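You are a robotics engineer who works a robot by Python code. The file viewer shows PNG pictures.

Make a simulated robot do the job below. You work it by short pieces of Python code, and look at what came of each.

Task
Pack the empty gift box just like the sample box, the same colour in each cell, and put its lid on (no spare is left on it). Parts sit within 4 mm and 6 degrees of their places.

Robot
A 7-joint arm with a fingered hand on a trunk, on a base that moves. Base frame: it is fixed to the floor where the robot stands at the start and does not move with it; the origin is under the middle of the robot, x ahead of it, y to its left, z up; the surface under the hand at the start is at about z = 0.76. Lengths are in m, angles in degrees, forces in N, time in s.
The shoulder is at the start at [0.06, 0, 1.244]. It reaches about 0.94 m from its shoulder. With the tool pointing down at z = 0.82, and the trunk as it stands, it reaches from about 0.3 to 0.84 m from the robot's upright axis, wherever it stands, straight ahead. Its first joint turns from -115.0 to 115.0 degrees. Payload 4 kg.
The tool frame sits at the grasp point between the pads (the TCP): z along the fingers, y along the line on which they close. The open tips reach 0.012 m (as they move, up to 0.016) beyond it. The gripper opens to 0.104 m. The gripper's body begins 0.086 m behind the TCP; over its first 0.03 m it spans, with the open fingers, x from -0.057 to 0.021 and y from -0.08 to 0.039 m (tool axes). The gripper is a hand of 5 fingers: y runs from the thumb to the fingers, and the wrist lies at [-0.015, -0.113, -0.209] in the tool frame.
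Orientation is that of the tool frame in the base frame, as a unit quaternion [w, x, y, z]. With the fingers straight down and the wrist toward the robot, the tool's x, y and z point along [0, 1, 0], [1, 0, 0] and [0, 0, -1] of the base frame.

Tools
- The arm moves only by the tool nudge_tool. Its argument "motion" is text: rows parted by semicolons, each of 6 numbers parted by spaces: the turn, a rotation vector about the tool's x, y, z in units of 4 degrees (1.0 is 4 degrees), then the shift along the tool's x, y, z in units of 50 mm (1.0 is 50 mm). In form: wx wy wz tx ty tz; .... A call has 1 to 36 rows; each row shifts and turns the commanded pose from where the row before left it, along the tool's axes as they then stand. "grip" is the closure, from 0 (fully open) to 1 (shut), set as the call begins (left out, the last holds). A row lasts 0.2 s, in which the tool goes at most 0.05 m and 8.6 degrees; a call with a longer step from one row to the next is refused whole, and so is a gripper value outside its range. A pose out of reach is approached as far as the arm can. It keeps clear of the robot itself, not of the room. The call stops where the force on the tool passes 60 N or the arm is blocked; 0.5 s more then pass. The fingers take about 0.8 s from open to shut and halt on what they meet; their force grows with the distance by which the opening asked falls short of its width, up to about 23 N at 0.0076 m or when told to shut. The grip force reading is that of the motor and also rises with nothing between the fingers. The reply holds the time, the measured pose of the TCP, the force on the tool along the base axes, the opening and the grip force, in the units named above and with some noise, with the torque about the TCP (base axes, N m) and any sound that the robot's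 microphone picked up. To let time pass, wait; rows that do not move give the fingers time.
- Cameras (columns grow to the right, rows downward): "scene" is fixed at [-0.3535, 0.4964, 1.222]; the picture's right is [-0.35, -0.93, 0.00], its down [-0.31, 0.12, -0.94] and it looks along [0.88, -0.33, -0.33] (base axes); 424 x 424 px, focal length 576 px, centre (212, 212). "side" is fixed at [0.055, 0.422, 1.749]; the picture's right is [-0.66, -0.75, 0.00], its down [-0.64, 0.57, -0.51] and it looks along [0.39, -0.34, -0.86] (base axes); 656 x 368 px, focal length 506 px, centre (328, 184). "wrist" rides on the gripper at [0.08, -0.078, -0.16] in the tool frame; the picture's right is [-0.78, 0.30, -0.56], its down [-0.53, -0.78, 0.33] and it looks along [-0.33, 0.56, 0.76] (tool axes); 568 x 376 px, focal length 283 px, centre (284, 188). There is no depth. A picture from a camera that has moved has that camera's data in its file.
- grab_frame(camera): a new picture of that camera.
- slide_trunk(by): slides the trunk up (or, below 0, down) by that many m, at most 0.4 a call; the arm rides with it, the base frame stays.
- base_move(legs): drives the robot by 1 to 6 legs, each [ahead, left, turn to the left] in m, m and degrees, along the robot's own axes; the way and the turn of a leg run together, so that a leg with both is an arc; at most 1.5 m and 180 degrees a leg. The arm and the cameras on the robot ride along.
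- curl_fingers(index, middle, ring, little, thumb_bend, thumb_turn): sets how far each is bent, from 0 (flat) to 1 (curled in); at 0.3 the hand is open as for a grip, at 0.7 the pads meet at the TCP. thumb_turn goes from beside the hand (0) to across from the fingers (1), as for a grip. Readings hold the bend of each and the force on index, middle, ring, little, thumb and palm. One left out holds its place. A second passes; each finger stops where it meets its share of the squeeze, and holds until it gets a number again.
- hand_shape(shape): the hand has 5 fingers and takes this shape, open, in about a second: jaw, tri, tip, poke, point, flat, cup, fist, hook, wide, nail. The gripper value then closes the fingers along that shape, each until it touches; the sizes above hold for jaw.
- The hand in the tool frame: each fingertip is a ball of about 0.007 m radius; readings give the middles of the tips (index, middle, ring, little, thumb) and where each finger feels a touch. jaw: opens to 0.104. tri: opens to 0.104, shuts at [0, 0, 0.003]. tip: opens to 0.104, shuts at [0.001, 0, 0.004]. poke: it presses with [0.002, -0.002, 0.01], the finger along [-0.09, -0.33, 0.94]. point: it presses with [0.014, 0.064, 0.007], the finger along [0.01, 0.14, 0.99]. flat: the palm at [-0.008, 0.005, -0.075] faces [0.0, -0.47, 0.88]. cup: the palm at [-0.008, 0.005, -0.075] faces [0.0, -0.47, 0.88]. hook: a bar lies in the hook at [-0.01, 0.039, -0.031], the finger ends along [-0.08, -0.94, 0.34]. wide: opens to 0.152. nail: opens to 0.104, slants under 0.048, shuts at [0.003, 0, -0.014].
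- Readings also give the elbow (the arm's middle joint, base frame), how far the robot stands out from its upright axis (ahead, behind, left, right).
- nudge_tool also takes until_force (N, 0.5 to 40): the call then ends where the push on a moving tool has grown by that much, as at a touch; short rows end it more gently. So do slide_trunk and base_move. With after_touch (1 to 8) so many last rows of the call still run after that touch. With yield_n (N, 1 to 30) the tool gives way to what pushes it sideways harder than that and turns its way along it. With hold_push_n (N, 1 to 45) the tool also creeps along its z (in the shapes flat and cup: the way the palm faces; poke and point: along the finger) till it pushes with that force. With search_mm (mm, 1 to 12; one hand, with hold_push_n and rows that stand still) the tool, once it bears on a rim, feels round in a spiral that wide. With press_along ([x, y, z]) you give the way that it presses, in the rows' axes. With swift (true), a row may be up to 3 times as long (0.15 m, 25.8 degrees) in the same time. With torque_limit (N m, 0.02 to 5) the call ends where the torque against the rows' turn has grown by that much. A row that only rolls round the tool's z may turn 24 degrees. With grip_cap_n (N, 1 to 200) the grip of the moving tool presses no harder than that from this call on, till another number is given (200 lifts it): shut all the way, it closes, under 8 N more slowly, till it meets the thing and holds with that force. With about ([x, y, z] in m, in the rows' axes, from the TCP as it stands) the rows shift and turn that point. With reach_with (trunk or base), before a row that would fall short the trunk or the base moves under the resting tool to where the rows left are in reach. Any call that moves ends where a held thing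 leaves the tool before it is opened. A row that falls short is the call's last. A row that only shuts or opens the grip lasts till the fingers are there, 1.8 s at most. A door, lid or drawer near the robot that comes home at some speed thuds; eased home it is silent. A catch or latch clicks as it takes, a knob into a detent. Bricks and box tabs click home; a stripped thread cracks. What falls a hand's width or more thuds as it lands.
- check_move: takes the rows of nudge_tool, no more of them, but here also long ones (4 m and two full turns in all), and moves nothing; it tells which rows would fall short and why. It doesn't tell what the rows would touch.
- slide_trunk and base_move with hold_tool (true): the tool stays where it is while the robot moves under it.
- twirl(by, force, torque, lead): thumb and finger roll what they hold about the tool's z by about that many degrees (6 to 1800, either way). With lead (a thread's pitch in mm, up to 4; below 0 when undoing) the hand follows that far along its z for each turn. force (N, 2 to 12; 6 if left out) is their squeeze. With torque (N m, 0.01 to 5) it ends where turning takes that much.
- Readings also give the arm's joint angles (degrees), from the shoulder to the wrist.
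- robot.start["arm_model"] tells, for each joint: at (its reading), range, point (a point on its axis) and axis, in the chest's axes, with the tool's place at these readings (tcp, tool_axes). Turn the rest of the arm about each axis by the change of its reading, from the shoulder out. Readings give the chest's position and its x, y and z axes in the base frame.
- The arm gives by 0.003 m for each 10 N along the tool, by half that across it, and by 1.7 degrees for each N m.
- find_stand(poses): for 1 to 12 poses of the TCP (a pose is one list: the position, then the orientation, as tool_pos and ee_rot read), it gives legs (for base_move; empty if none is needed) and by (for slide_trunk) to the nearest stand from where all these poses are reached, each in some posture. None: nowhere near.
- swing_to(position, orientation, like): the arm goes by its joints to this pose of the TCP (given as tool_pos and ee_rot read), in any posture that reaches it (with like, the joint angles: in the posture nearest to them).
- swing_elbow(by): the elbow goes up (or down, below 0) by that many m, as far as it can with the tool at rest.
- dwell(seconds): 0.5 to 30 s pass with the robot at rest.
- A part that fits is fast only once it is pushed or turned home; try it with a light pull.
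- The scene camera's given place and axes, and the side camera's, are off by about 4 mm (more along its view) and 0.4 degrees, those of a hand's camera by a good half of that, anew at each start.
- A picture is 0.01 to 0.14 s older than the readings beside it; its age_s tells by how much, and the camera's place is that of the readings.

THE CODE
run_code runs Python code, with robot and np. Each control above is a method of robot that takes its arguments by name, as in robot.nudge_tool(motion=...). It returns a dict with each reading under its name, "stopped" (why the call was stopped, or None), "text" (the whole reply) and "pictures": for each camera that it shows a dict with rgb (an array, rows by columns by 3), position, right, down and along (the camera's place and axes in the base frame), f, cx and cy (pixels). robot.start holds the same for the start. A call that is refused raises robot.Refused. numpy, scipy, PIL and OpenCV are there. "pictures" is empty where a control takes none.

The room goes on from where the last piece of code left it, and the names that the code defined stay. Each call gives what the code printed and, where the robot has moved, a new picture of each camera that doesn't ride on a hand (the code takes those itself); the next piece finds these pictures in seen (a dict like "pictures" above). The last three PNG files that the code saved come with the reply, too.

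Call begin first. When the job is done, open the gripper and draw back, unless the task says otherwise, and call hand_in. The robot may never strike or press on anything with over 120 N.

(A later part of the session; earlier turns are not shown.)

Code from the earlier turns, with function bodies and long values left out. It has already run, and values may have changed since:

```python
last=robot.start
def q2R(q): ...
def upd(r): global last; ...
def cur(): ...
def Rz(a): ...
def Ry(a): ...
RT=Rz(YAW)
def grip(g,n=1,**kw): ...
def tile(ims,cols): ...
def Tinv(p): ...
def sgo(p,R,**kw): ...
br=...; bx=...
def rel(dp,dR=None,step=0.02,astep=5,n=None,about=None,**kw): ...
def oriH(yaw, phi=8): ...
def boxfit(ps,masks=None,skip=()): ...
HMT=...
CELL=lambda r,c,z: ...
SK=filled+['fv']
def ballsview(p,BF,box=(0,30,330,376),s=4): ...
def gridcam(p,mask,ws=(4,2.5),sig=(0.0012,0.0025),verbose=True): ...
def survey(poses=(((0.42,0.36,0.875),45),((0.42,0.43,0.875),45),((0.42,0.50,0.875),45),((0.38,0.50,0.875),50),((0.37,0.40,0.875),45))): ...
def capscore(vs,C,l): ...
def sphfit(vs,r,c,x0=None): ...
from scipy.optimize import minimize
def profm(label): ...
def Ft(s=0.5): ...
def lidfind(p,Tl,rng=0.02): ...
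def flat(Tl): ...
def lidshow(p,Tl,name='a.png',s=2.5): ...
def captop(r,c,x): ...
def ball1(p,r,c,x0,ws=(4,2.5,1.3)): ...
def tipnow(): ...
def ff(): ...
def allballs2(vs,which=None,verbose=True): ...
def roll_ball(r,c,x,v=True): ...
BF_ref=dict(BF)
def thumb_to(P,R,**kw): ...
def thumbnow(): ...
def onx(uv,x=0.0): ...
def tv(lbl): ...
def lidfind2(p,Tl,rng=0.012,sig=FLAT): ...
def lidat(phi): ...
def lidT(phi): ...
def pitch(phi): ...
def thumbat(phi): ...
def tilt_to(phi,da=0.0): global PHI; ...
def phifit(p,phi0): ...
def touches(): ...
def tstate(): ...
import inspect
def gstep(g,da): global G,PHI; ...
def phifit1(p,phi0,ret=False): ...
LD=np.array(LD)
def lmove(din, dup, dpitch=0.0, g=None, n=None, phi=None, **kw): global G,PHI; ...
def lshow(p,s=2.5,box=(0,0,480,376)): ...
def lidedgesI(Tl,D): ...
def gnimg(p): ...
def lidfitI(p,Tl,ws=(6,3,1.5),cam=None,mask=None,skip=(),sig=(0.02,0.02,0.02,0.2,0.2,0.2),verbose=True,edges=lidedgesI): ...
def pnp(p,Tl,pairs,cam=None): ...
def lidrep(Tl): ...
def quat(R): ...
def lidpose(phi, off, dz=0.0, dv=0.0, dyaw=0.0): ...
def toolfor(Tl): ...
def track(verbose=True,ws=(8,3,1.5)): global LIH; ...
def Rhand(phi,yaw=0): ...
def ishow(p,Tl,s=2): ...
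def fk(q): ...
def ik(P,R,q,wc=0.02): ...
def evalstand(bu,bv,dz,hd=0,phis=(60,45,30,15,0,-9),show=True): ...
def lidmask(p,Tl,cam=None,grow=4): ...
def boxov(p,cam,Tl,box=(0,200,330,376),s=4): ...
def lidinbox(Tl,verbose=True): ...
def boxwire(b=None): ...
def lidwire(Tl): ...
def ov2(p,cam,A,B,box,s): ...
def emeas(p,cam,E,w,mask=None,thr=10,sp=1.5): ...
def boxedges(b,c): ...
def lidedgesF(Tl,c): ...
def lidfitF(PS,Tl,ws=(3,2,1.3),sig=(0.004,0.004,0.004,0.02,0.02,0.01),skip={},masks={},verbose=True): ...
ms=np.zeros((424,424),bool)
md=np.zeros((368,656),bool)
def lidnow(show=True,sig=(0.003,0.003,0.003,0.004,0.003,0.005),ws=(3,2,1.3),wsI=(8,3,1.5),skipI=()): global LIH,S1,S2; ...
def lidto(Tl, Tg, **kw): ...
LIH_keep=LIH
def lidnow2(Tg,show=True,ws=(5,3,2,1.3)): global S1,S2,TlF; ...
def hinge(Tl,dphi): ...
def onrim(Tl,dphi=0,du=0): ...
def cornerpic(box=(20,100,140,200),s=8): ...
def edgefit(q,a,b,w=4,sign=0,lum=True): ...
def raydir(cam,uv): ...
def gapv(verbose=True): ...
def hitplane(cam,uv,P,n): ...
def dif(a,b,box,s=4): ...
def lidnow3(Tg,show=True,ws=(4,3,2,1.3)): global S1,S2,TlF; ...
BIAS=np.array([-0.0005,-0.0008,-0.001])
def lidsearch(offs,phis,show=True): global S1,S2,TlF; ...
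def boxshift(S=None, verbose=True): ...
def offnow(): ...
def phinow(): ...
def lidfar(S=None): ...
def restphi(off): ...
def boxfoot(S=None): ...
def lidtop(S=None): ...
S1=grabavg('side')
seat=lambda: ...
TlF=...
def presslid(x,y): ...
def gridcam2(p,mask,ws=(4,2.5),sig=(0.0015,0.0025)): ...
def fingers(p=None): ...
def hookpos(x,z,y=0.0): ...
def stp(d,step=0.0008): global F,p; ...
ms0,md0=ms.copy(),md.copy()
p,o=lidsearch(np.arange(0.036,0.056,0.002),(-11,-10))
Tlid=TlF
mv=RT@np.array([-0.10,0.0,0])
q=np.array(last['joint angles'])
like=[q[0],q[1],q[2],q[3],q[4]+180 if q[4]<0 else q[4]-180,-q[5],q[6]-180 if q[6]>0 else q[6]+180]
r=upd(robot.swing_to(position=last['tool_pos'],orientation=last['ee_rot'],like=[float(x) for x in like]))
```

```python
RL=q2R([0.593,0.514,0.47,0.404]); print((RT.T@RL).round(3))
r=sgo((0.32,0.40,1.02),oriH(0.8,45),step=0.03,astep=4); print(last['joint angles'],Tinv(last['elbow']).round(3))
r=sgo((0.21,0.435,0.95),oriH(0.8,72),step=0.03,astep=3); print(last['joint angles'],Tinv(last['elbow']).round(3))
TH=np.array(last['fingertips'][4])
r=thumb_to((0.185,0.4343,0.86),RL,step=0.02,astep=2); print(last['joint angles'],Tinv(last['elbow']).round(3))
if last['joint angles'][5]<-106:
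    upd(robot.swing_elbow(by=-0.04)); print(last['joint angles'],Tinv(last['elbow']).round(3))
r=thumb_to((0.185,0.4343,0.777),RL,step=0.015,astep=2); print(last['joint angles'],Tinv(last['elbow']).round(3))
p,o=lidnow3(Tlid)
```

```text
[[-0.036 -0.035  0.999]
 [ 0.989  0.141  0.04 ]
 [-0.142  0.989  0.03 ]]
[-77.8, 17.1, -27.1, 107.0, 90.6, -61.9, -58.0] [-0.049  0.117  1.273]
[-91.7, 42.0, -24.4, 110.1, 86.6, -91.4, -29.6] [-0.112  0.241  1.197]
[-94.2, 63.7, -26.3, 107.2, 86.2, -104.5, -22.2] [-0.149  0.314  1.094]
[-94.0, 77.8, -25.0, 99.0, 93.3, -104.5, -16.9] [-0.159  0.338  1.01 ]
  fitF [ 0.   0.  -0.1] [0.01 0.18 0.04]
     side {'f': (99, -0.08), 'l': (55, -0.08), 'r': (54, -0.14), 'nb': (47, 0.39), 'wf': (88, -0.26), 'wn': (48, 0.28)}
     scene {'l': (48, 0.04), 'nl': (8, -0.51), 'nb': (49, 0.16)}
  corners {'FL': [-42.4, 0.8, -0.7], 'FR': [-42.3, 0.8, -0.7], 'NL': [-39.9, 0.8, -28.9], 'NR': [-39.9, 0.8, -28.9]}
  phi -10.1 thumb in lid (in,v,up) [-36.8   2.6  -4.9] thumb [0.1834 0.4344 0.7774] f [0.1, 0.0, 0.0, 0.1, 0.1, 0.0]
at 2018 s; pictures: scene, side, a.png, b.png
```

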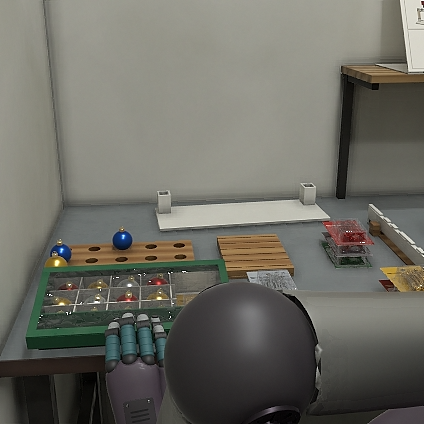

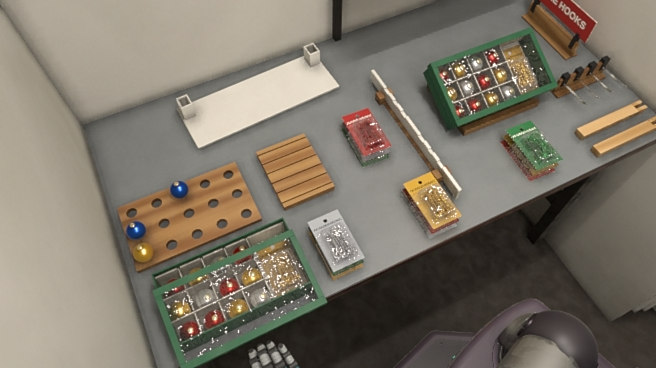

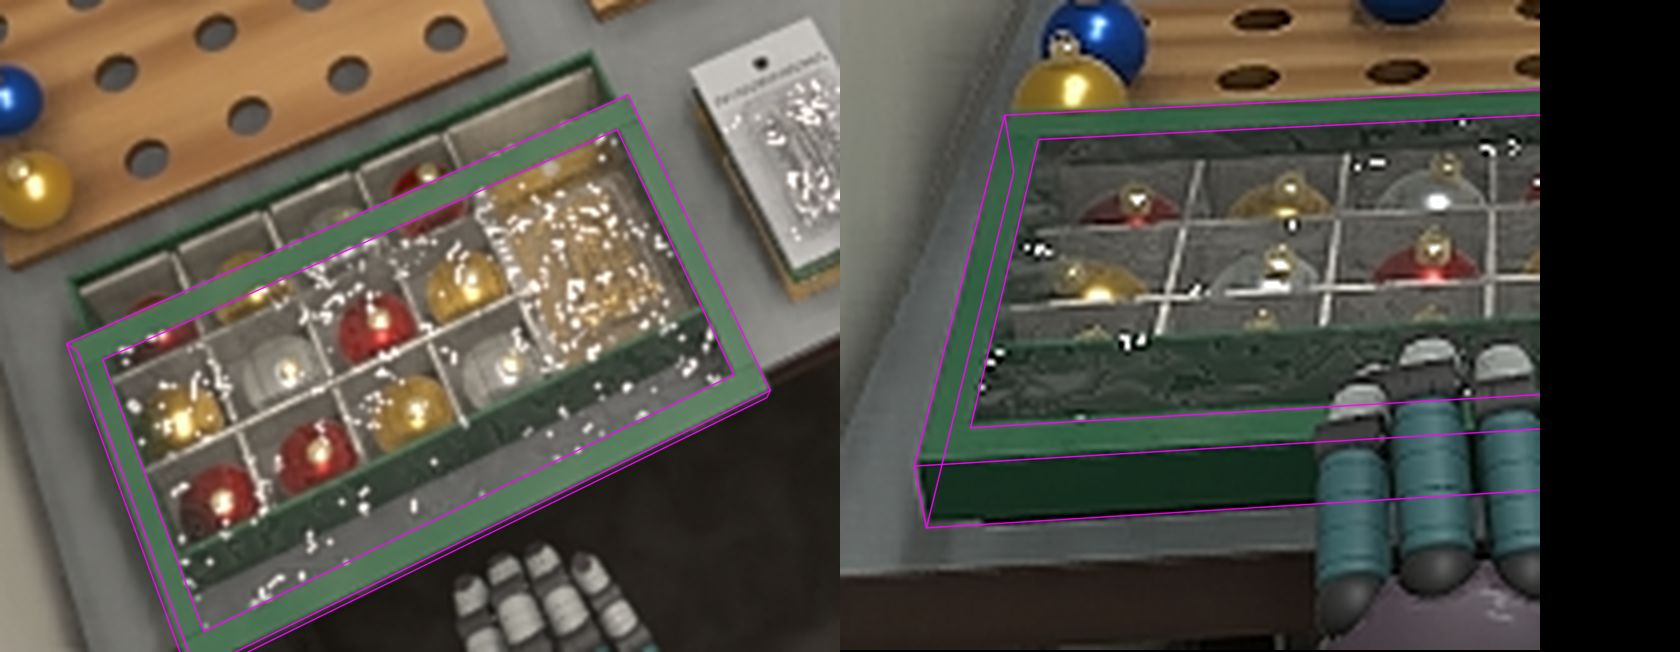

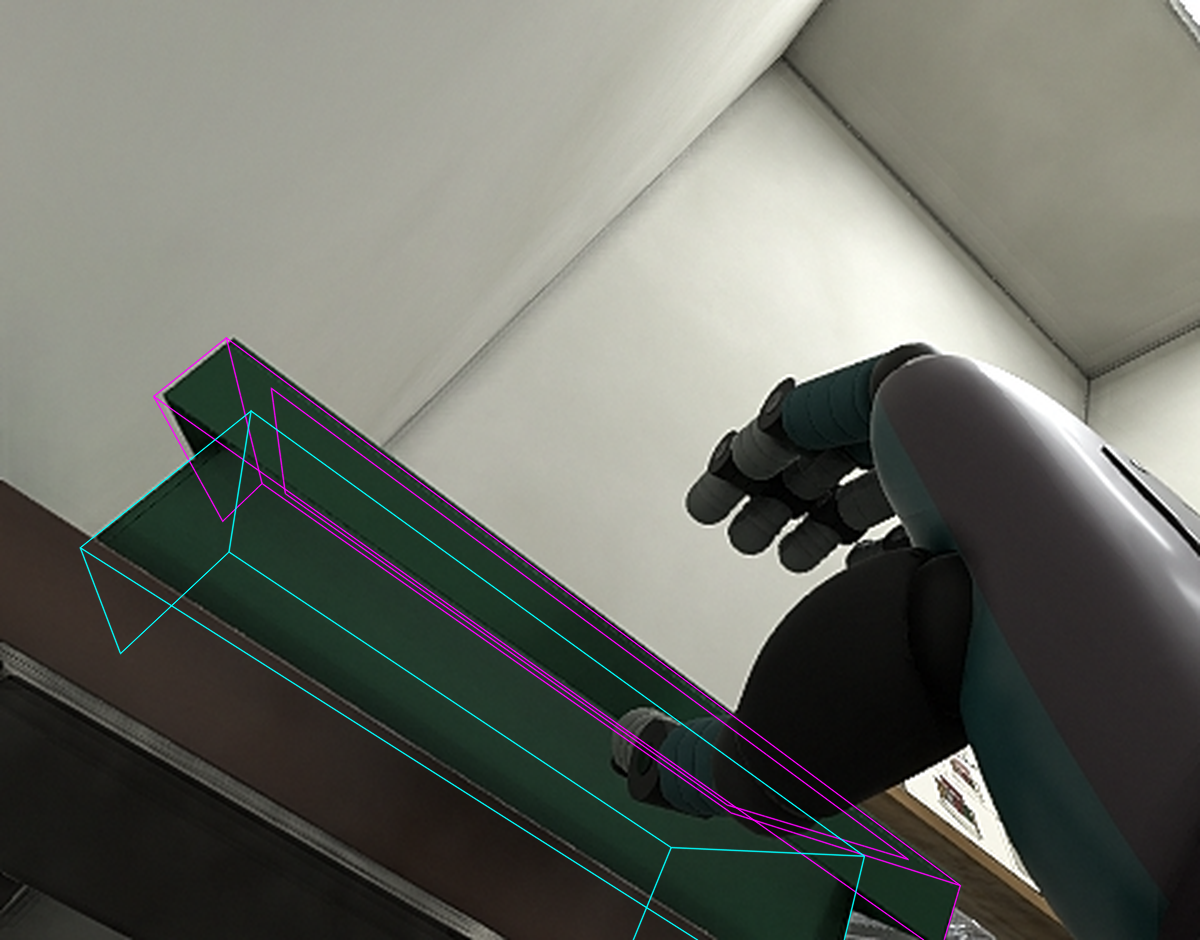

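```python
l0=lidfar()
r=rel((0.03,0.0004,-0.0015),step=0.003); print((lidfar()-l0).round(2),last['finger forces'])
r=rel((0.028,0.0004,0),step=0.002,until_force=2); p,Tp,t=thumbnow(); print((lidfar()-l0).round(2),last['finger forces'],t+BIAS)
r=rel((0.2515-(t+BIAS)[0],0,0.001),step=0.001); p,Tp,t=thumbnow(); print((lidfar()-l0).round(2),last['finger forces'],t+BIAS)
r=rel((0,-0.0012,0.003),step=0.001,grip=0.6); r=rel((0,-0.0008,0.003),step=0.001,grip=0.7)
r=rel((-0.001,0,0.022),step=0.0012)
p,o=lidsearch(np.arange(0.038,0.048,0.002),(-4,-3,-2,-1,0))
```

```text
[ 0.03 -0.03] [0.0, 0.0, 0.0, 0.0, 0.1, 0.0]
[-0.02 -0.05] [0.1, 0.1, 0.0, 0.0, 0.1, 0.0] [0.2427 0.4354 0.7752]
[ 0.03 -0.05] [0.0, 0.0, 0.1, 0.1, 0.0, 0.1] [0.2508 0.4353 0.7762]
[(290, np.float64(0.044000000000000004), -1), (287, np.float64(0.044000000000000004), -2), (285, np.float64(0.042), -3)]
  fitF [ 0.4 -0.3 -0.6] [-0.03 -0.24  0.31]
     side {'f': (100, -0.13), 'l': (56, -0.15), 'r': (51, -0.68), 'nb': (47, 0.05), 'wf': (88, -0.18), 'wn': (49, 0.06)}
     scene {'l': (38, -0.2), 'nl': (9, -0.26)}
  corners {'FL': [-44.2, 0.1, -0.3], 'FR': [-42.8, 0.1, -0.2], 'NL': [-44.1, -0.7, -3.8], 'NR': [-42.7, -0.7, -3.7]}
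  phi -1.2 thumb in lid (in,v,up) [35.7  1.7 -0.3] thumb [0.2509 0.4332 0.8143] f [0.1, 0.0, 0.1, 0.1, 0.1, 0.0]
at 2035 s; pictures: scene, side, a.png, b.png
```

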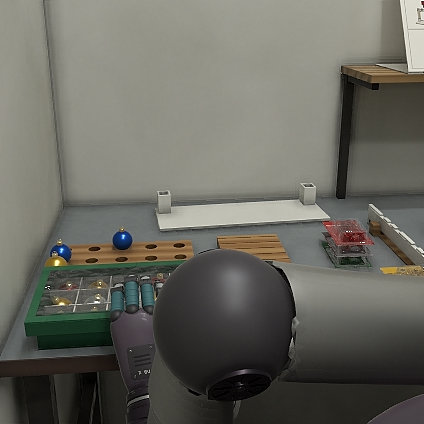

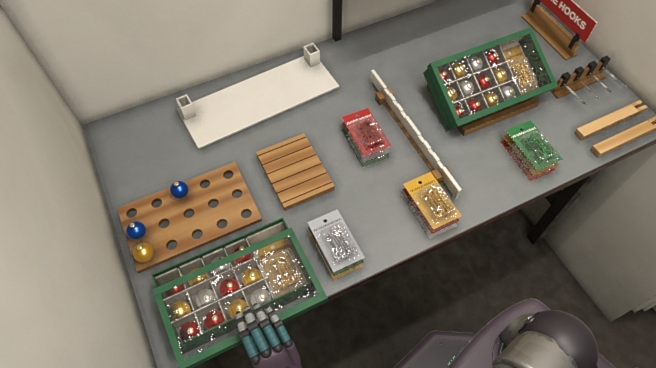

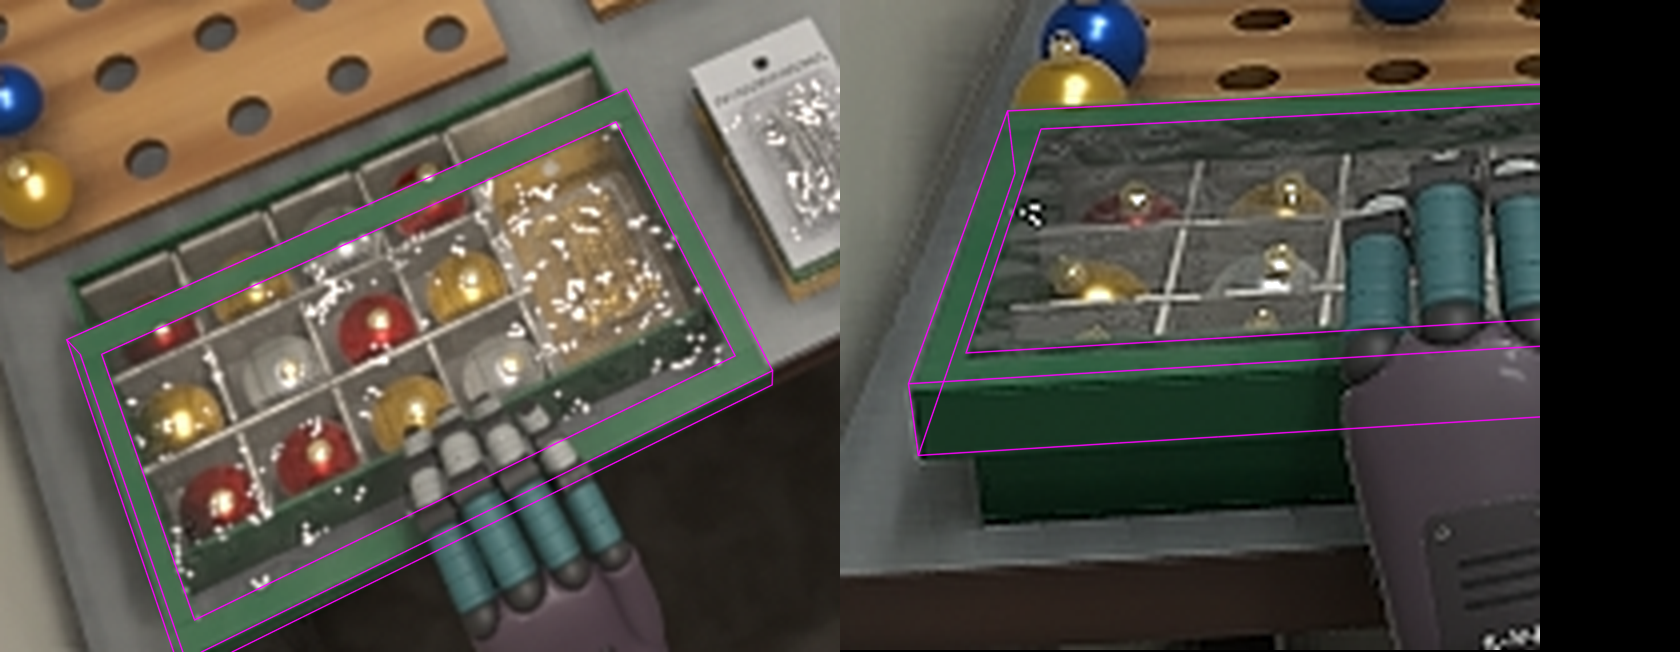

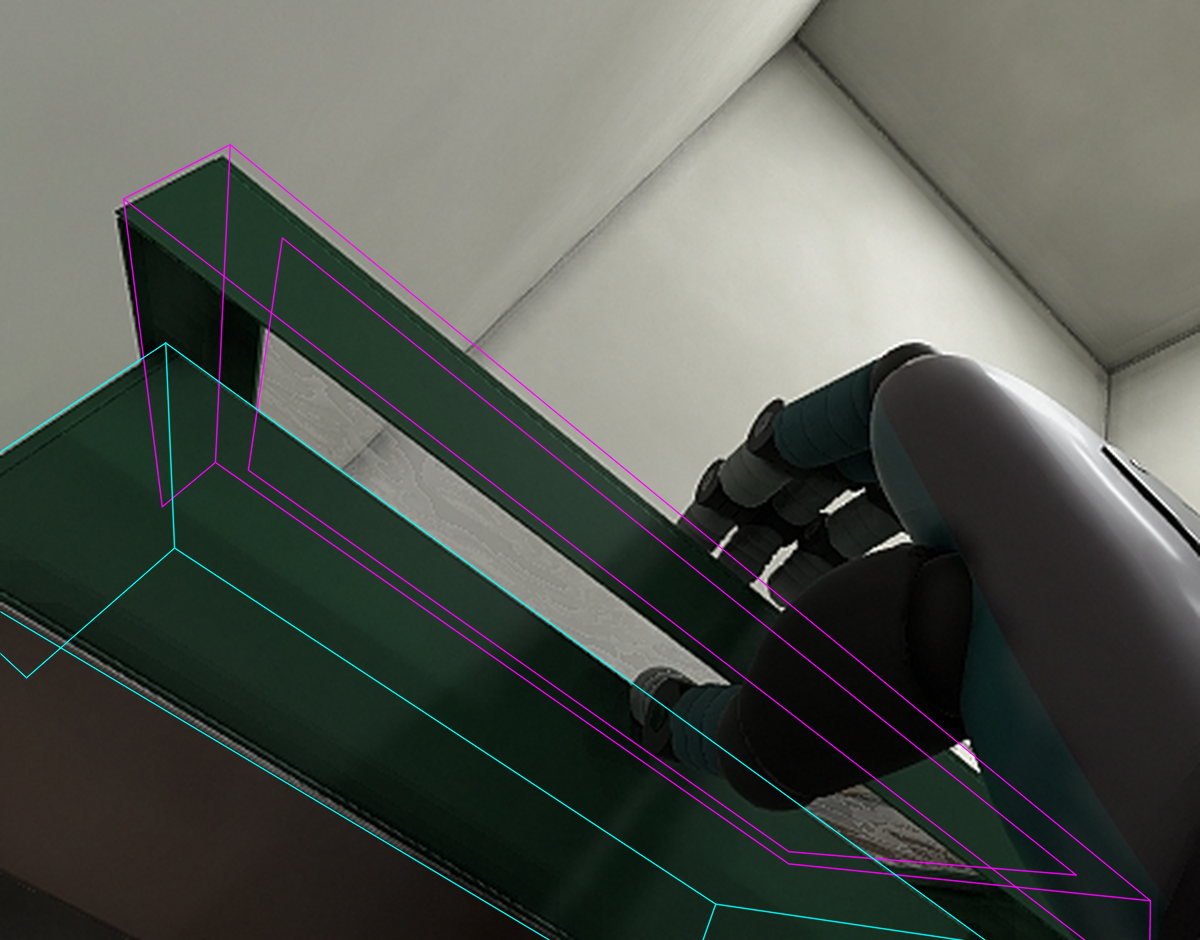

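```python
r=rel((0.0025,0.0005,0.0295),step=0.0015)
r=rel((0,-0.0008,0),step=0.001,n=2,grip=0.8); r=rel((0,-0.0008,0),step=0.001,n=2,grip=0.9)
p,o=lidsearch(np.arange(0.038,0.048,0.002),(10,11,12),show=False)
grip(1.0,3,grip_cap_n=10); print(last['finger forces'])
r=rel((0,0,0.012),step=0.002); print(last['finger forces'])
r=rel((0,0,0.02),step=0.004)
LIH=LIH_keep; p,Tp,Tl=track(ws=(14,8,3,1.5)); ishow(p,Tl).save('a.png')
```

```text
[(183, np.float64(0.04800000000000001), 10), (175, np.float64(0.04800000000000001), 11), (154, np.float64(0.04800000000000001), 12)]
  fitF [ 0.2  1.3 -0.3] [ 0.11  1.62 -0.71]
     side {'f': (97, -0.02), 'l': (51, -0.12), 'r': (47, -0.1), 'nb': (42, -0.6), 'wf': (85, 0.26)}
     scene {'l': (4, 1.27), 'nl': (6, -0.07)}
  corners {'FL': [-47.0, 0.3, -2.5], 'FR': [-50.8, 0.3, -2.4], 'NL': [-43.7, 2.4, 29.9], 'NR': [-47.5, 2.4, 30.0]}
  phi 11.6 thumb in lid (in,v,up) [36.9 -0.1 17.1] thumb [0.2526 0.4338 0.8568] f [0.1, 0.0, 0.0, 0.1, 0.2, 0.0]
[6.2, 0.7, 1.6, 1.1, 9.9, 0.1]
[6.9, 0.8, 1.5, 0.4, 10.2, 0.1]
  fitI [2.3 2.3 0.3] [ 2.91  0.49 -0.46] {'nt': (55, 0.02), 'nb': (55, -0.12), 'lb': (55, 0.06), 'fb': (54, 0.59), 'nl': (12, 0.14), 'wf': (48, -0.59), 'wr': (31, -0.05)}
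  lid c [0.3018 0.4355 0.8906] long axis [-0.     0.999  0.047] phi 13.6 bbox [0.218 0.291 0.844] [0.38  0.581 0.916]
  in hand [ -1.2 -13.2  50.9] [10.9 15.5 -1.2] f [6.7, 0.6, 1.9, 0.2, 9.8, 0.0] TCP [0.25  0.436 0.902]
at 2047 s; pictures: scene, side, a.png
```

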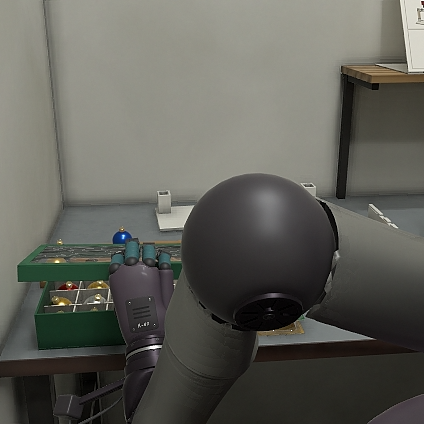

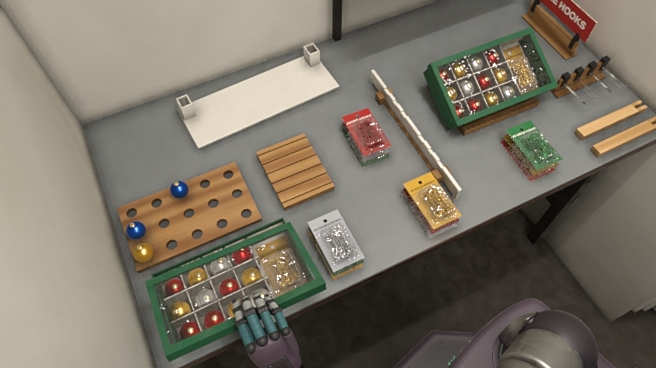

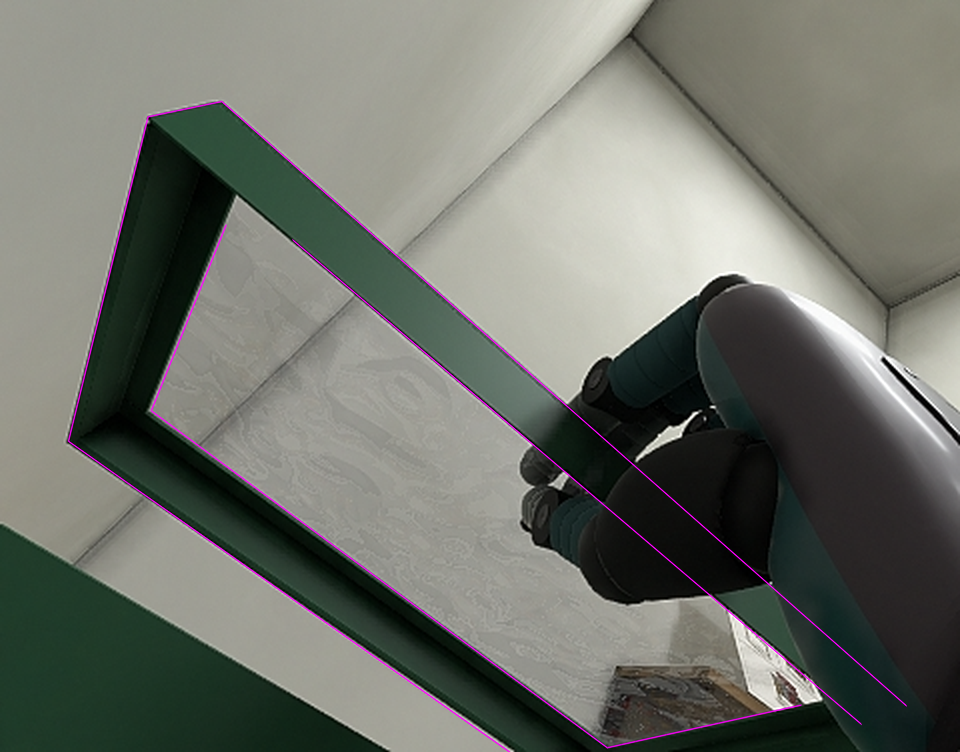

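```python
for phi,dz in ((30,0.04),(55,0.06)):
    Tt=toolfor(lidpose(phi,0.044,dz=dz)); r=sgo(Tt[0],RT@Tt[1],step=0.015,astep=2.5)
    p,Tp,Tl=track()
def standpose(u,v,dz,phi=90,yaw=0):
    R=Rz(yaw)@Ry(phi); B=np.array([u,v,0.760+dz])   # B: the edge between top face and the lower long face
    return (B-R@np.array([LD[0],0,0]),R)
Tt=toolfor(standpose(0.52,0.25,0.11,80)); r=sgo(Tt[0],RT@Tt[1],step=0.02,astep=3); p,Tp,Tl=track(); print(last['joint angles'])
r=upd(robot.slide_trunk(by=0.3,hold_tool=True)); print(r['stopped'],last['joint angles'],last['chest position'])
x,y,hd=last['robot x, y, heading']; r=upd(robot.base_move(legs=[[-x,-y,0]])); print(r['stopped'],last['robot x, y, heading'])
p,Tp,Tl=track()
Tt=toolfor(standpose(0.667,0.25,0.05,90)); r=sgo(Tt[0],RT@Tt[1],step=0.015,astep=3); p,Tp,Tl=track(); print(last['joint angles'])
ishow(p,Tl).save('a.png')
```

```text
fitI [ 0.4 -0.2 -0.5] [ 0.22  0.66 -0.31] {'nt': (58, 0.12), 'nb': (56, -0.25), 'lb': (56, -0.0), 'fb': (55, 0.61), 'nl': (12, 0.22), 'wf': (54, -0.65), 'wr': (27, 0.05)}
  lid c [0.3176 0.4316 0.9165] long axis [-0.004  1.    -0.001] phi 30.6 bbox [0.237 0.288 0.856] [0.387 0.575 0.958]
  in hand [ -1.4 -13.8  51.1] [11.1 16.2 -1.5] f [7.0, 0.8, 1.8, 0.4, 10.3, 0.0] TCP [0.271 0.433 0.942]
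  fitI [ 0.  -1.1  0.4] [ 0.41 -0.48 -0.36] {'nt': (58, 0.18), 'nb': (55, -0.31), 'lb': (55, -0.03), 'fb': (47, 0.3), 'nl': (12, 0.22), 'wf': (53, -0.52), 'wr': (26, 0.16)}
  lid c [0.3486 0.4327 0.9558] long axis [-0.004  1.     0.005] phi 54.8 bbox [0.284 0.289 0.877] [0.395 0.577 1.022]
  in hand [ -2.6 -13.6  51.2] [11.5 15.7 -1.9] f [6.9, 0.8, 1.9, 0.2, 10.1, 0.0] TCP [0.317 0.434 0.998]
  fitI [-0.1 -0.5  0.4] [-0.85 -0.28 -0.41] {'nt': (58, 0.19), 'nb': (54, -0.42), 'lb': (46, -0.09), 'fb': (48, 0.27), 'nl': (12, 0.08), 'wf': (89, -0.18), 'wl': (10, 1.5), 'wr': (30, 0.05)}
  lid c [0.5089 0.2513 0.949 ] long axis [-0.016  1.    -0.013] phi 79.4 bbox [0.47  0.107 0.864] [0.526 0.396 1.03 ]
  in hand [ -3.2 -13.3  51.1] [10.6 15.5 -2.2] f [7.0, 0.8, 1.3, 0.2, 9.7, 0.0] TCP [0.498 0.254 1.001]
[-39.2, 14.6, -31.2, 100.8, 122.3, -10.3, -111.8]
None [-63.9, 85.6, -69.9, 108.3, 163.2, 36.4, -89.5] [-0.0948, 0.0267, 1.2382]
None [-0.0057, -0.0006, -0.1]
  fitI [-0.9 -0.5 -0.9] [-0.3  -0.12  0.45] {'nt': (57, 0.01), 'nb': (54, -0.07), 'lb': (55, -0.05), 'fb': (87, 0.38), 'nl': (12, 0.47), 'wf': (90, -0.68), 'wl': (4, 1.67), 'wr': (30, -0.08)}
  lid c [0.6075 0.2497 0.9495] long axis [-0.025  1.    -0.006] phi 79.6 bbox [0.568 0.106 0.866] [0.626 0.393 1.03 ]
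  in hand [ -3.5 -14.1  50. ] [10.3 15.3 -1.8] f [6.9, 0.8, 0.8, 0.7, 9.9, 0.1] TCP [0.598 0.253 1.001]
  fitI [-0.   0.4 -0.2] [ 0.02 -0.02  0.47] {'nt': (57, 0.0), 'nb': (54, -0.09), 'lb': (55, -0.08), 'fb': (87, 0.06), 'nl': (12, 0.64), 'wf': (61, -0.07), 'wl': (6, 1.61), 'wr': (31, -0.06)}
  lid c [0.667  0.25   0.8923] long axis [0.001 1.    0.005] phi 89.8 bbox [0.645 0.106 0.811] [0.667 0.394 0.974]
  in hand [ -3.1 -14.2  50. ] [10.4 15.3 -1.3] f [6.8, 0.9, 0.6, 0.9, 9.4, 0.0] TCP [0.667 0.253 0.944]
[-46.5, 82.4, -60.8, 88.5, 144.1, 28.4, -81.3]
at 2067 s; pictures: scene, side, a.png
```

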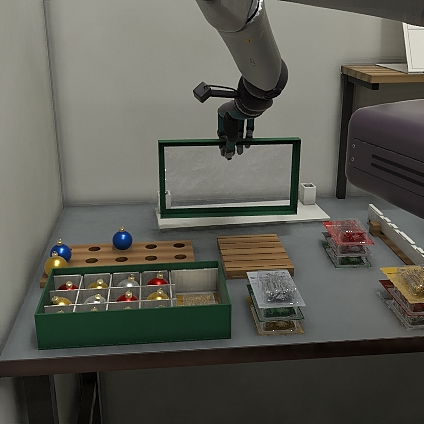

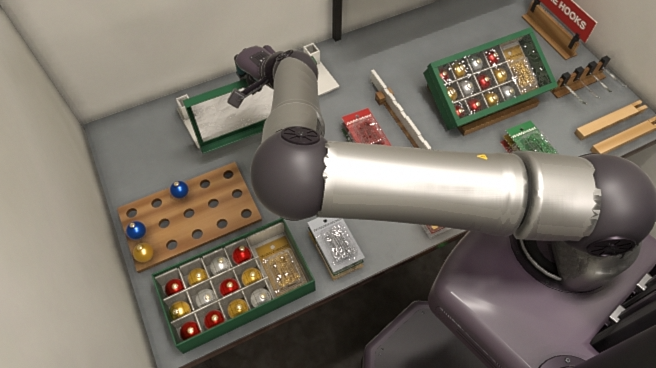

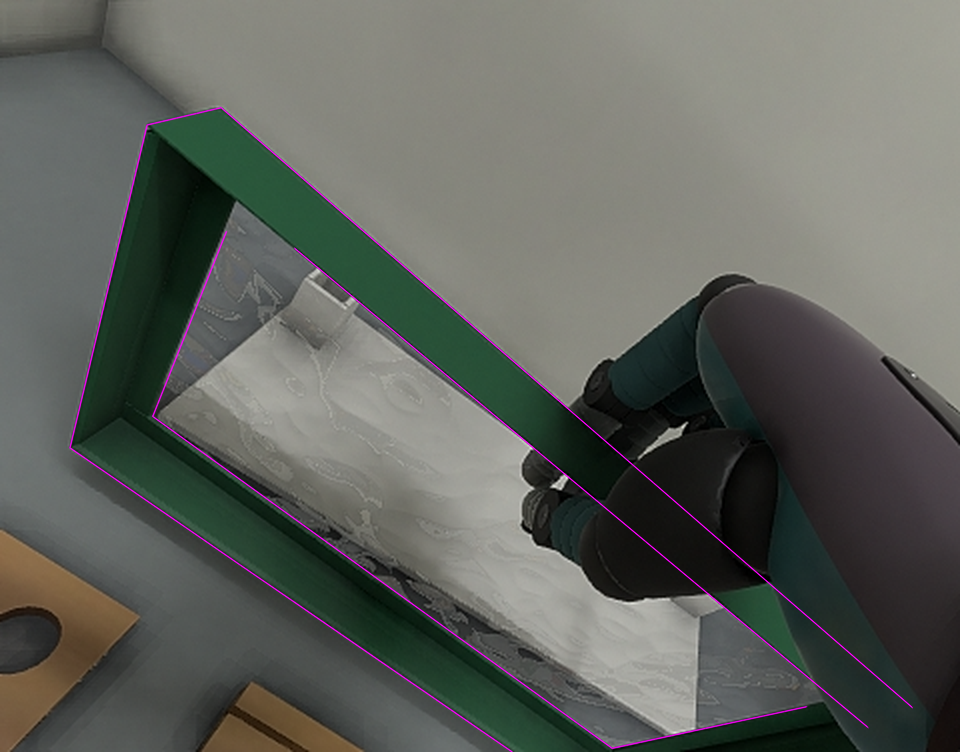

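```python
r=lidto(Tl,standpose(0.667,0.25,0.006,90),step=0.006,astep=1); p,Tp,Tl=track(); F00=Ft(0.6); print(F00)
for k in range(9):
    rel((0,0,-0.0015 if k<2 else -0.0009),step=0.0005); f=Ft(0.6)-F00; print(k,f.round(2))
    if f[2]>0.55: break
p,Tp,Tl=track()
for g in (0.95,0.9):
    grip(g,2); p,Tp,Tl=track()
ishow(p,Tl).save('a.png')
```

```text
fitI [0.2 0.2 0.1] [ 0.1   0.18 -0.06] {'nt': (57, 0.03), 'nb': (56, -0.09), 'lb': (55, -0.12), 'fb': (87, -0.03), 'nl': (12, 0.44), 'wf': (69, -0.01), 'wl': (10, 1.48), 'wr': (31, 0.05)}
  lid c [0.6667 0.25   0.8449] long axis [0.003 1.    0.003] phi 90.0 bbox [0.644 0.106 0.764] [0.667 0.394 0.926]
  in hand [ -2.9 -14.1  50.1] [10.5 15.4 -1.4] f [6.8, 0.9, 0.6, 0.8, 9.3, 0.1] TCP [0.666 0.253 0.897]
[-0.35 -0.06 -0.02]
0 [ 0.1   0.19 -0.25]
1 [ 0.12  0.54 -0.16]
2 [ 0.01 -0.19  0.04]
3 [ 0.23  0.1  -0.02]
4 [0.23 0.09 0.04]
5 [0.   0.42 0.28]
6 [-0.11  0.14  1.46]
  fitI [-0.9 -0.4  0.4] [ 1.4  -0.24 -0.18] {'nt': (58, -0.05), 'nb': (56, -0.03), 'lb': (55, -0.08), 'fb': (86, 0.05), 'nl': (12, 0.31), 'wf': (60, -0.06), 'wl': (9, 1.54), 'wr': (25, -0.11)}
  lid c [0.6678 0.2511 0.84  ] long axis [ 0.027  1.    -0.   ] phi 89.8 bbox [0.642 0.108 0.759] [0.672 0.395 0.921]
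  in hand [ -3.4 -13.6  49.4] [11.8 15.2 -1.7] f [6.3, 0.9, 1.0, 1.1, 9.6, 0.0] TCP [0.667 0.254 0.891]
  fitI [-0.4  0.1 -0.3] [-0.04 -0.04 -0.02] {'nt': (58, -0.03), 'nb': (57, -0.02), 'lb': (55, -0.1), 'fb': (86, 0.1), 'nl': (12, 0.35), 'wf': (68, -0.04), 'wl': (13, 1.6), 'wr': (24, -0.16)}
  lid c [0.6672 0.2507 0.84  ] long axis [0.027 1.    0.   ] phi 89.8 bbox [0.641 0.107 0.759] [0.671 0.395 0.921]
  in hand [ -3.3 -13.7  48.9] [11.8 15.2 -1.8] f [0.0, 0.0, 0.0, 0.1, 0.0, 0.0] TCP [0.667 0.254 0.891]
  fitI [0.  0.1 0. ] [0.02 0.01 0.  ] {'nt': (58, -0.04), 'nb': (57, -0.03), 'lb': (55, -0.08), 'fb': (86, 0.11), 'nl': (12, 0.33), 'wf': (70, -0.13), 'wl': (13, 1.53), 'wr': (24, -0.16)}
  lid c [0.6672 0.2508 0.84  ] long axis [0.027 1.    0.   ] phi 89.8 bbox [0.641 0.107 0.759] [0.671 0.395 0.921]
  in hand [ -3.2 -13.7  48.9] [11.8 15.2 -1.8] f [0.0, 0.1, 0.0, 0.1, 0.0, 0.0] TCP [0.667 0.254 0.891]
at 2083 s; pictures: scene, side, a.png
```

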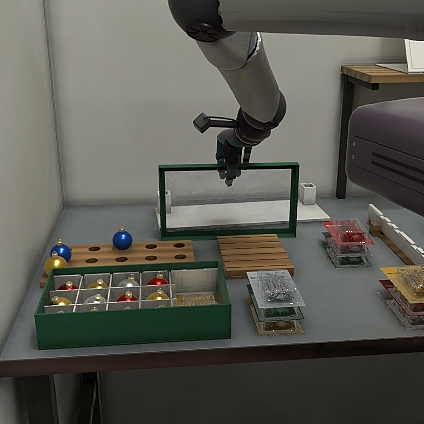

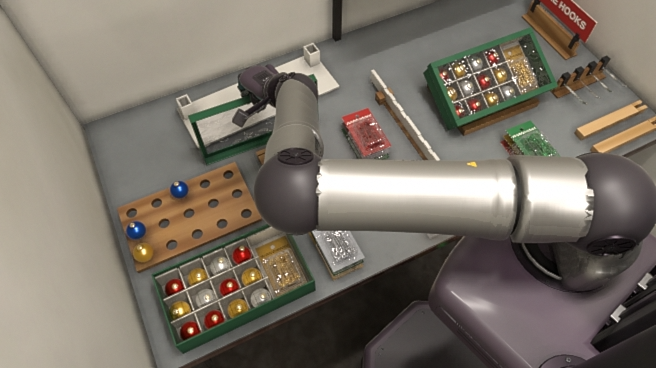

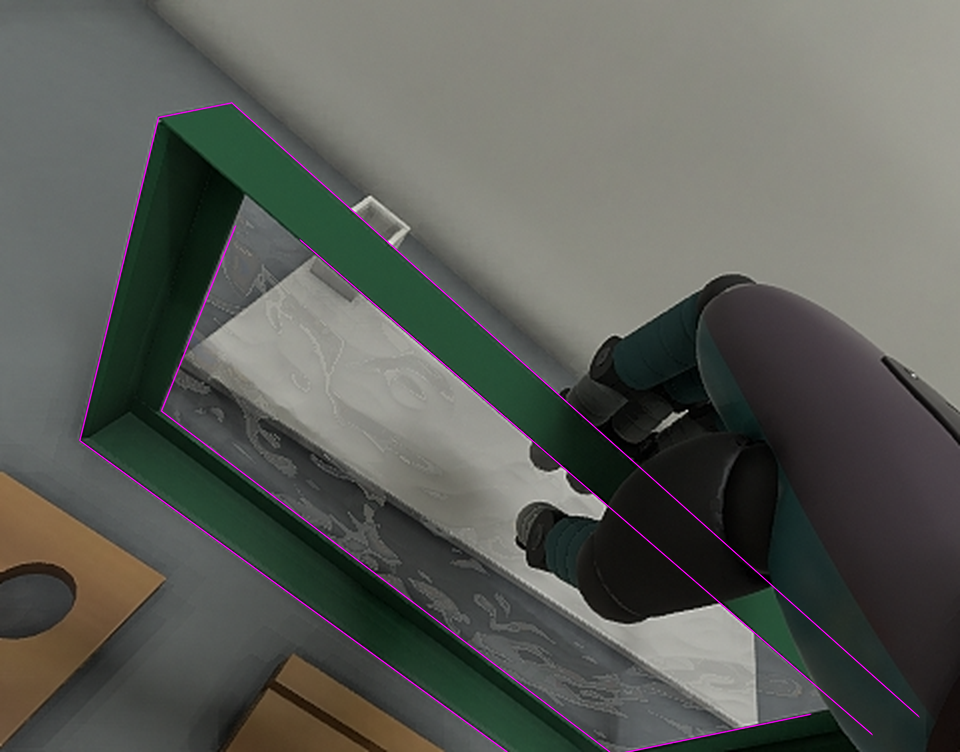

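```python
Tstand=Tl; Tgrip=(RT.T@cur()[0],RT.T@cur()[1]); LIH_st=LIH; Qgrip=list(last['joint angles'])
grip(0.7,2); grip(0.2,2); p,Tp,Tl=track()
r=rel((0,0,0.08),step=0.008)
r=sgo((0.48,0.33,0.99),oriH(15,8),step=0.03,astep=4); print(last['joint angles'],Tinv(last['elbow']).round(3))
upd(robot.hand_shape(shape='tip')); grip(0.87,2,grip_cap_n=200)
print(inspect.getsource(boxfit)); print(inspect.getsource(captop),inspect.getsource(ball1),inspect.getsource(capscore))
```

```text
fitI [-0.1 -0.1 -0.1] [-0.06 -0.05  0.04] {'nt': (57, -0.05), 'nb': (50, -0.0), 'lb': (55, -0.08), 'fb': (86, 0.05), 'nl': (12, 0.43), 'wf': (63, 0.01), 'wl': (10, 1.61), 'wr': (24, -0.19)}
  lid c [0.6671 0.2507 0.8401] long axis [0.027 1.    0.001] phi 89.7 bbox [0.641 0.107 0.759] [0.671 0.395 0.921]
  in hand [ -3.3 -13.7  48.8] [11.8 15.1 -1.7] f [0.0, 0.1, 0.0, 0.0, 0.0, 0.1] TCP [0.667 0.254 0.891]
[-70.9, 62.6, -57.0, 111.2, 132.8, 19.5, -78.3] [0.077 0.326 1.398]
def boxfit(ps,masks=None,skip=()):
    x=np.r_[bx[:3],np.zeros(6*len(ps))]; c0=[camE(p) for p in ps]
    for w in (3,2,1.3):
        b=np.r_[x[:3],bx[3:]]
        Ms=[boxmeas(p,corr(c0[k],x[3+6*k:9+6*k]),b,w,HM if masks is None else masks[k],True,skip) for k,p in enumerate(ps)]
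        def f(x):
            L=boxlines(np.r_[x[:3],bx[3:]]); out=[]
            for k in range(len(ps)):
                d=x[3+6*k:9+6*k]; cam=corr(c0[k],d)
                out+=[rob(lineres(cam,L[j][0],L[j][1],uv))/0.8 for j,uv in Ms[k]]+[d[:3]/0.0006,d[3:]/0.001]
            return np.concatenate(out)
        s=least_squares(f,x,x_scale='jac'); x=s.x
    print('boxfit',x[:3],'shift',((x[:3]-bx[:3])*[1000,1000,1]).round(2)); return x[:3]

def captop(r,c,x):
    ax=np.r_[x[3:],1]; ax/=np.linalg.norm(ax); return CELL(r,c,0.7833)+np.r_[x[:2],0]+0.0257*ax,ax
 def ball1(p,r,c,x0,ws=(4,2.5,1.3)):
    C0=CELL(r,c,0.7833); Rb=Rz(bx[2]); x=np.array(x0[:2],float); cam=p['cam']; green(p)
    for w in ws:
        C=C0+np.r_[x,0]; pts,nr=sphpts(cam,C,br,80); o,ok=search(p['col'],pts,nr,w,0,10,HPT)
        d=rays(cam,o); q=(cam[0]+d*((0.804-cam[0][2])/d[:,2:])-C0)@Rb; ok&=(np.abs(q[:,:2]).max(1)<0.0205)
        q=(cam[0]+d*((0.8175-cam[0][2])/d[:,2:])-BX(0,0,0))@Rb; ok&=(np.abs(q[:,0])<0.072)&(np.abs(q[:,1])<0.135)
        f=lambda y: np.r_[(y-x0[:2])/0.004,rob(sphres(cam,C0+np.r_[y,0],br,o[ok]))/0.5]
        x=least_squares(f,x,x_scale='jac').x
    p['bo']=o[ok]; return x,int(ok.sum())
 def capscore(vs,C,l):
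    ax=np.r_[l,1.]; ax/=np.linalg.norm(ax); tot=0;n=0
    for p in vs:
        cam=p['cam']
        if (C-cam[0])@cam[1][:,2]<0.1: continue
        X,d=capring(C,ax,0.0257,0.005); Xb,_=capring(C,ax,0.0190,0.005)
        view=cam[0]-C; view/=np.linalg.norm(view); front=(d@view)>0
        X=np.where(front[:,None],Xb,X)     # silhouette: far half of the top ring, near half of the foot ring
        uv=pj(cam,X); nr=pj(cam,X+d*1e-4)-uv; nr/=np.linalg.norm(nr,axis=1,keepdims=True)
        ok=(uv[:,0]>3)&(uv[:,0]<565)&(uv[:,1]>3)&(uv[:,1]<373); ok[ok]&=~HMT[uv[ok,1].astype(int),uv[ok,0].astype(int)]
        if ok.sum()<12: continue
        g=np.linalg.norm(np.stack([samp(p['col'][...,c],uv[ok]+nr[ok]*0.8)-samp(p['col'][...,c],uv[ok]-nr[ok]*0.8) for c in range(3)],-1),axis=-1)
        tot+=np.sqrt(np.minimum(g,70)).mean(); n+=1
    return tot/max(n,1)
at 2093 s; pictures: scene, side
```

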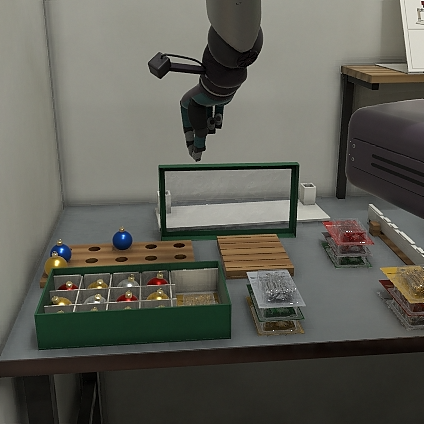

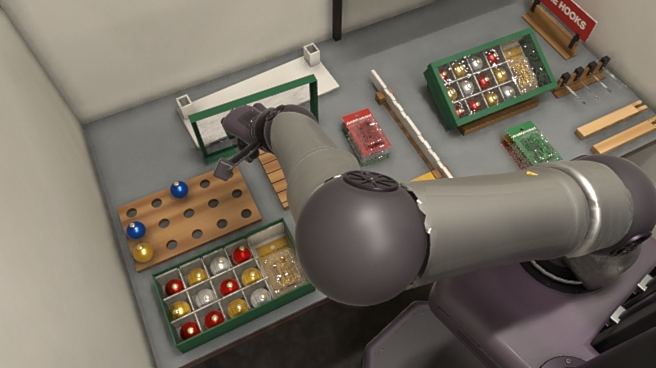

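```python
r=sgo((0.42,0.20,1.08),oriH(20,5),step=0.03,astep=4); print(last['joint angles'])
r=upd(robot.swing_to(position=last['tool_pos'],orientation=last['ee_rot'],like=[-15.,25.,0.,125.,0.,-25.,0.])); print(r['stopped'],last['joint angles'])
r=sgo((0.42,0.36,0.93),oriH(45,3),step=0.03,astep=4); print(last['joint angles'])
vs=survey(); nb=boxfit(vs,[HMT]*5,SK)
BF=allballs2(vs); ballsview(vs[1],BF,s=3).save('a.png')
```

```text
[-75.3, 40.1, -74.7, 133.7, 116.7, 31.2, -92.3]
None [-18.9, 14.8, -7.7, 133.5, 16.0, -10.4, -9.4]
[-19.3, 49.7, 7.0, 112.3, 1.2, -21.6, -8.9]
  gridcam [ 0.88  0.14 -0.17] [-0.13 -0.02 -0.07] res 0.23 563
  gridcam [ 0.78  0.18 -0.98] [-0.08 -0.05 -0.06] res 0.23 537
  gridcam [ 0.68  0.04 -1.04] [-0.01  0.01  0.03] res 0.20 393
  gridcam [ 1.38 -0.46 -0.84] [ 0.04  0.01 -0.01] res 0.23 348
  gridcam [ 0.95  0.37 -0.36] [-0.03 -0.01 -0.08] res 0.24 443
boxfit [0.3385 0.4338 0.699 ] shift [-0.66  0.5  -0.13]
0 0 off [-3.6 -2.8 -0.3] |4.6| lean [-13.1  -8.8] |15.6| score 8.1
0 1 off [-2.4 -2.6 -0.1] |3.6| lean [-13.6 -12.6] |18.2| score 7.6
0 2 off [ 0.8 -2.9  0. ] |3.0| lean [  0.5 -15.3] |15.3| score 6.9
0 3 off [ 2.5 -3.1 -0.3] |4.0| lean [ 11.6 -13. ] |17.2| score 7.2
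1 0 off [-1.7 -0.5  0.1] |1.8| lean [-18.3  -9.8] |20.5| score 5.0
1 1 off [-3.1 -2.5  0.3] |4.0| lean [-17.3 -14.6] |22.1| score 6.8
1 2 off [-3.2 -2.9 -0.7] |4.3| lean [-8.  -9.3] |12.1| score 7.8
1 3 off [-2.2 -2.8 -0.1] |3.5| lean [ -9.6 -10.6] |14.2| score 7.3
2 0 off [-2.4 -2.5 -0.2] |3.4| lean [-13.9  -9.4] |16.6| score 7.9
2 1 off [-2.2 -2.8 -0.2] |3.5| lean [-10.1  -9.8] |13.9| score 7.3
2 2 off [-2.2 -2.6 -0.4] |3.4| lean [-13.6 -11.1] |17.3| score 7.3
2 3 off [-2.4 -2.6 -0.1] |3.6| lean [-13.6 -13.4] |18.8| score 6.7
at 2107 s; pictures: scene, side, a.png
```

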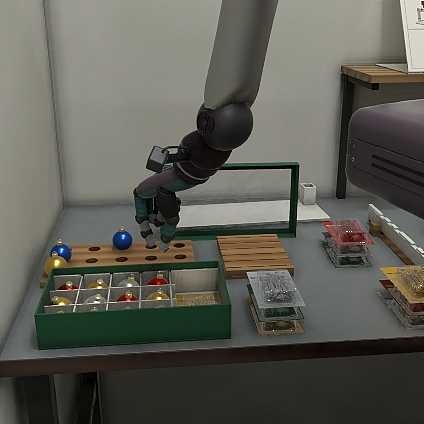

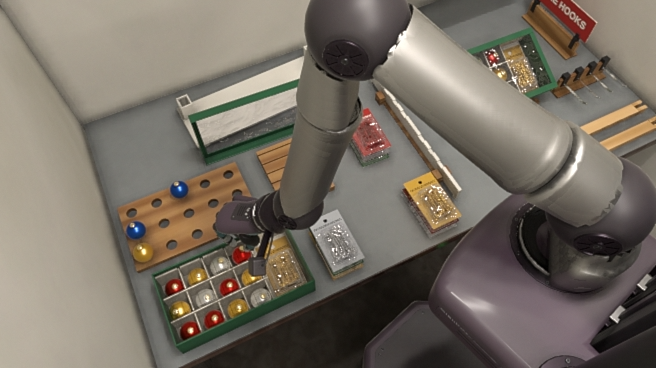

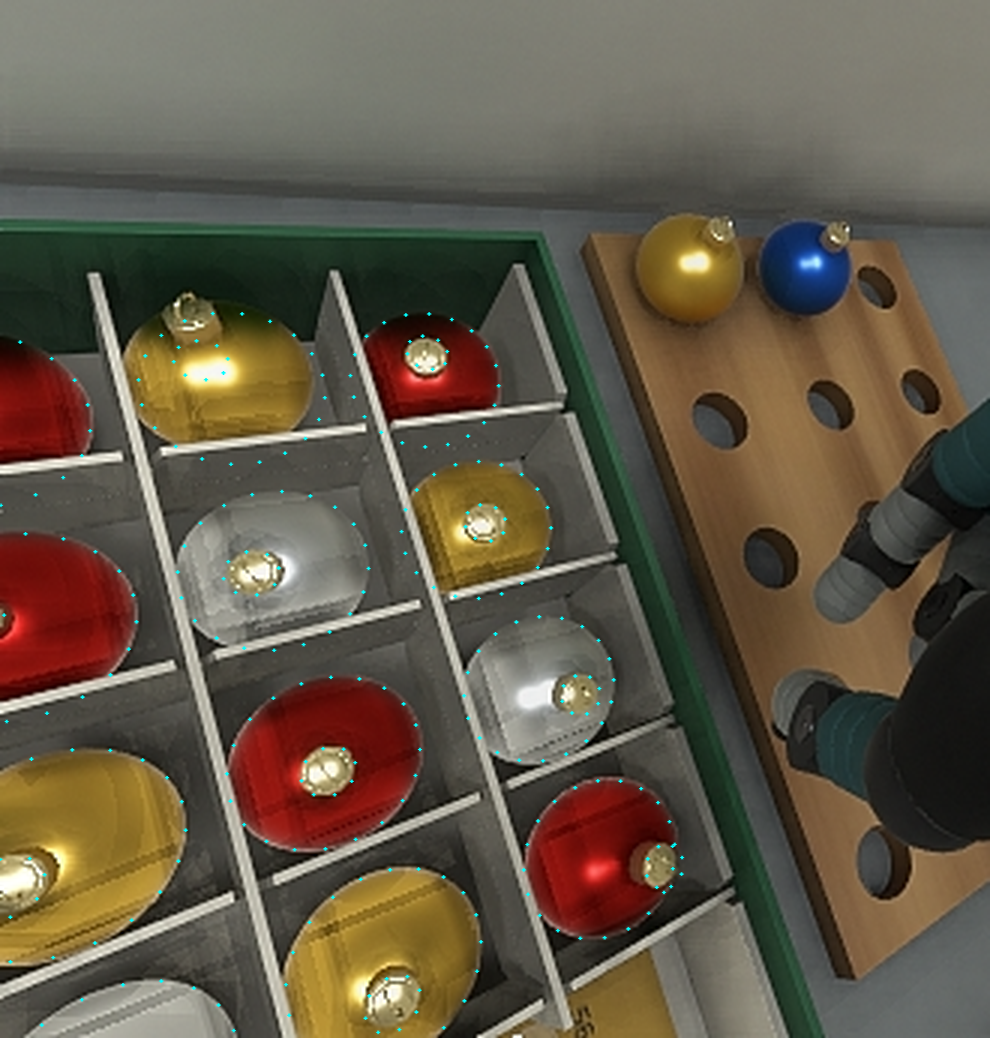

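```python
bx_old=np.array(bx); bx=np.r_[nb,bx[3:]]
for q in vs: gridcam(q,HMT,verbose=False)
def fit1(vs,r,c,x0=None,l0=None,span=0.15):
    x=sphfit(vs,r,c,None if x0 is None else np.r_[x0,0.]); C=CELL(r,c,0.7833)+x; l0=x[:2]/br if l0 is None else np.array(l0)
    g=np.linspace(-span,span,15); sc=np.array([[capscore(vs,C,l0+(a,b)) for b in g] for a in g]); i,j=np.unravel_index(sc.argmax(),sc.shape); l1=l0+[g[i],g[j]]
    l=minimize(lambda l:-capscore(vs,C,l),l1,method='Nelder-Mead',options=dict(xatol=1e-3,initial_simplex=l1+np.array([[0,0],[.012,0],[0,.012]]))).x
    print(r,c,'off',(x*1000).round(1),'lean',np.degrees(np.arctan(l)).round(1),'score %.1f'%sc.max()); return np.r_[x,l]
BF=allballs2(vs,verbose=False)
for x0 in ((-0.003,0.004),(-0.003,0.008),(-0.003,0.012)): b=fit1(vs,1,0,np.array(x0),span=0.25)
BF[1,0]=fit1(vs,1,0,np.array((-0.003,0.008)),span=0.25)
print({k:(v[:2]*1000).round(1).tolist()+np.degrees(v[3:]).round(1).tolist() for k,v in BF_ref.items()})
tile([ballsview(vs[i],BF,box=(0,60,300,376),s=3) for i in (2,3)],2).save('a.png')
```

```text
1 0 off [-3.9  2.7  0.5] lean [-14.6  12.5] score 6.8
1 0 off [-3.9  2.7  0.5] lean [-14.6  12.5] score 6.8
1 0 off [-1.4 11.4  0. ] lean [-17.6  20.4] score 2.6
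1 0 off [-3.9  2.7  0.5] lean [-14.6  12.5] score 6.8
{(0, 0): [-0.3, -0.7, -2.9, -1.9], (0, 1): [1.4, 1.0, -1.6, -1.8], (0, 2): [0.1, 0.9, -1.4, -2.7], (0, 3): [-0.5, 0.8, 2.5, 1.6], (1, 0): [0.8, -0.8, -0.5, 1.5], (1, 1): [1.7, 1.5, -1.2, -1.9], (1, 2): [-0.4, -0.4, 0.8, 1.1], (1, 3): [0.2, 0.1, -1.5, -0.3], (2, 0): [1.9, 0.4, -1.0, 0.3], (2, 1): [0.4, -0.9, -1.7, -2.7], (2, 2): [1.7, 0.3, -2.3, -1.1], (2, 3): [1.6, 0.8, -1.7, -1.8]}
at 2107 s; pictures: a.png
```

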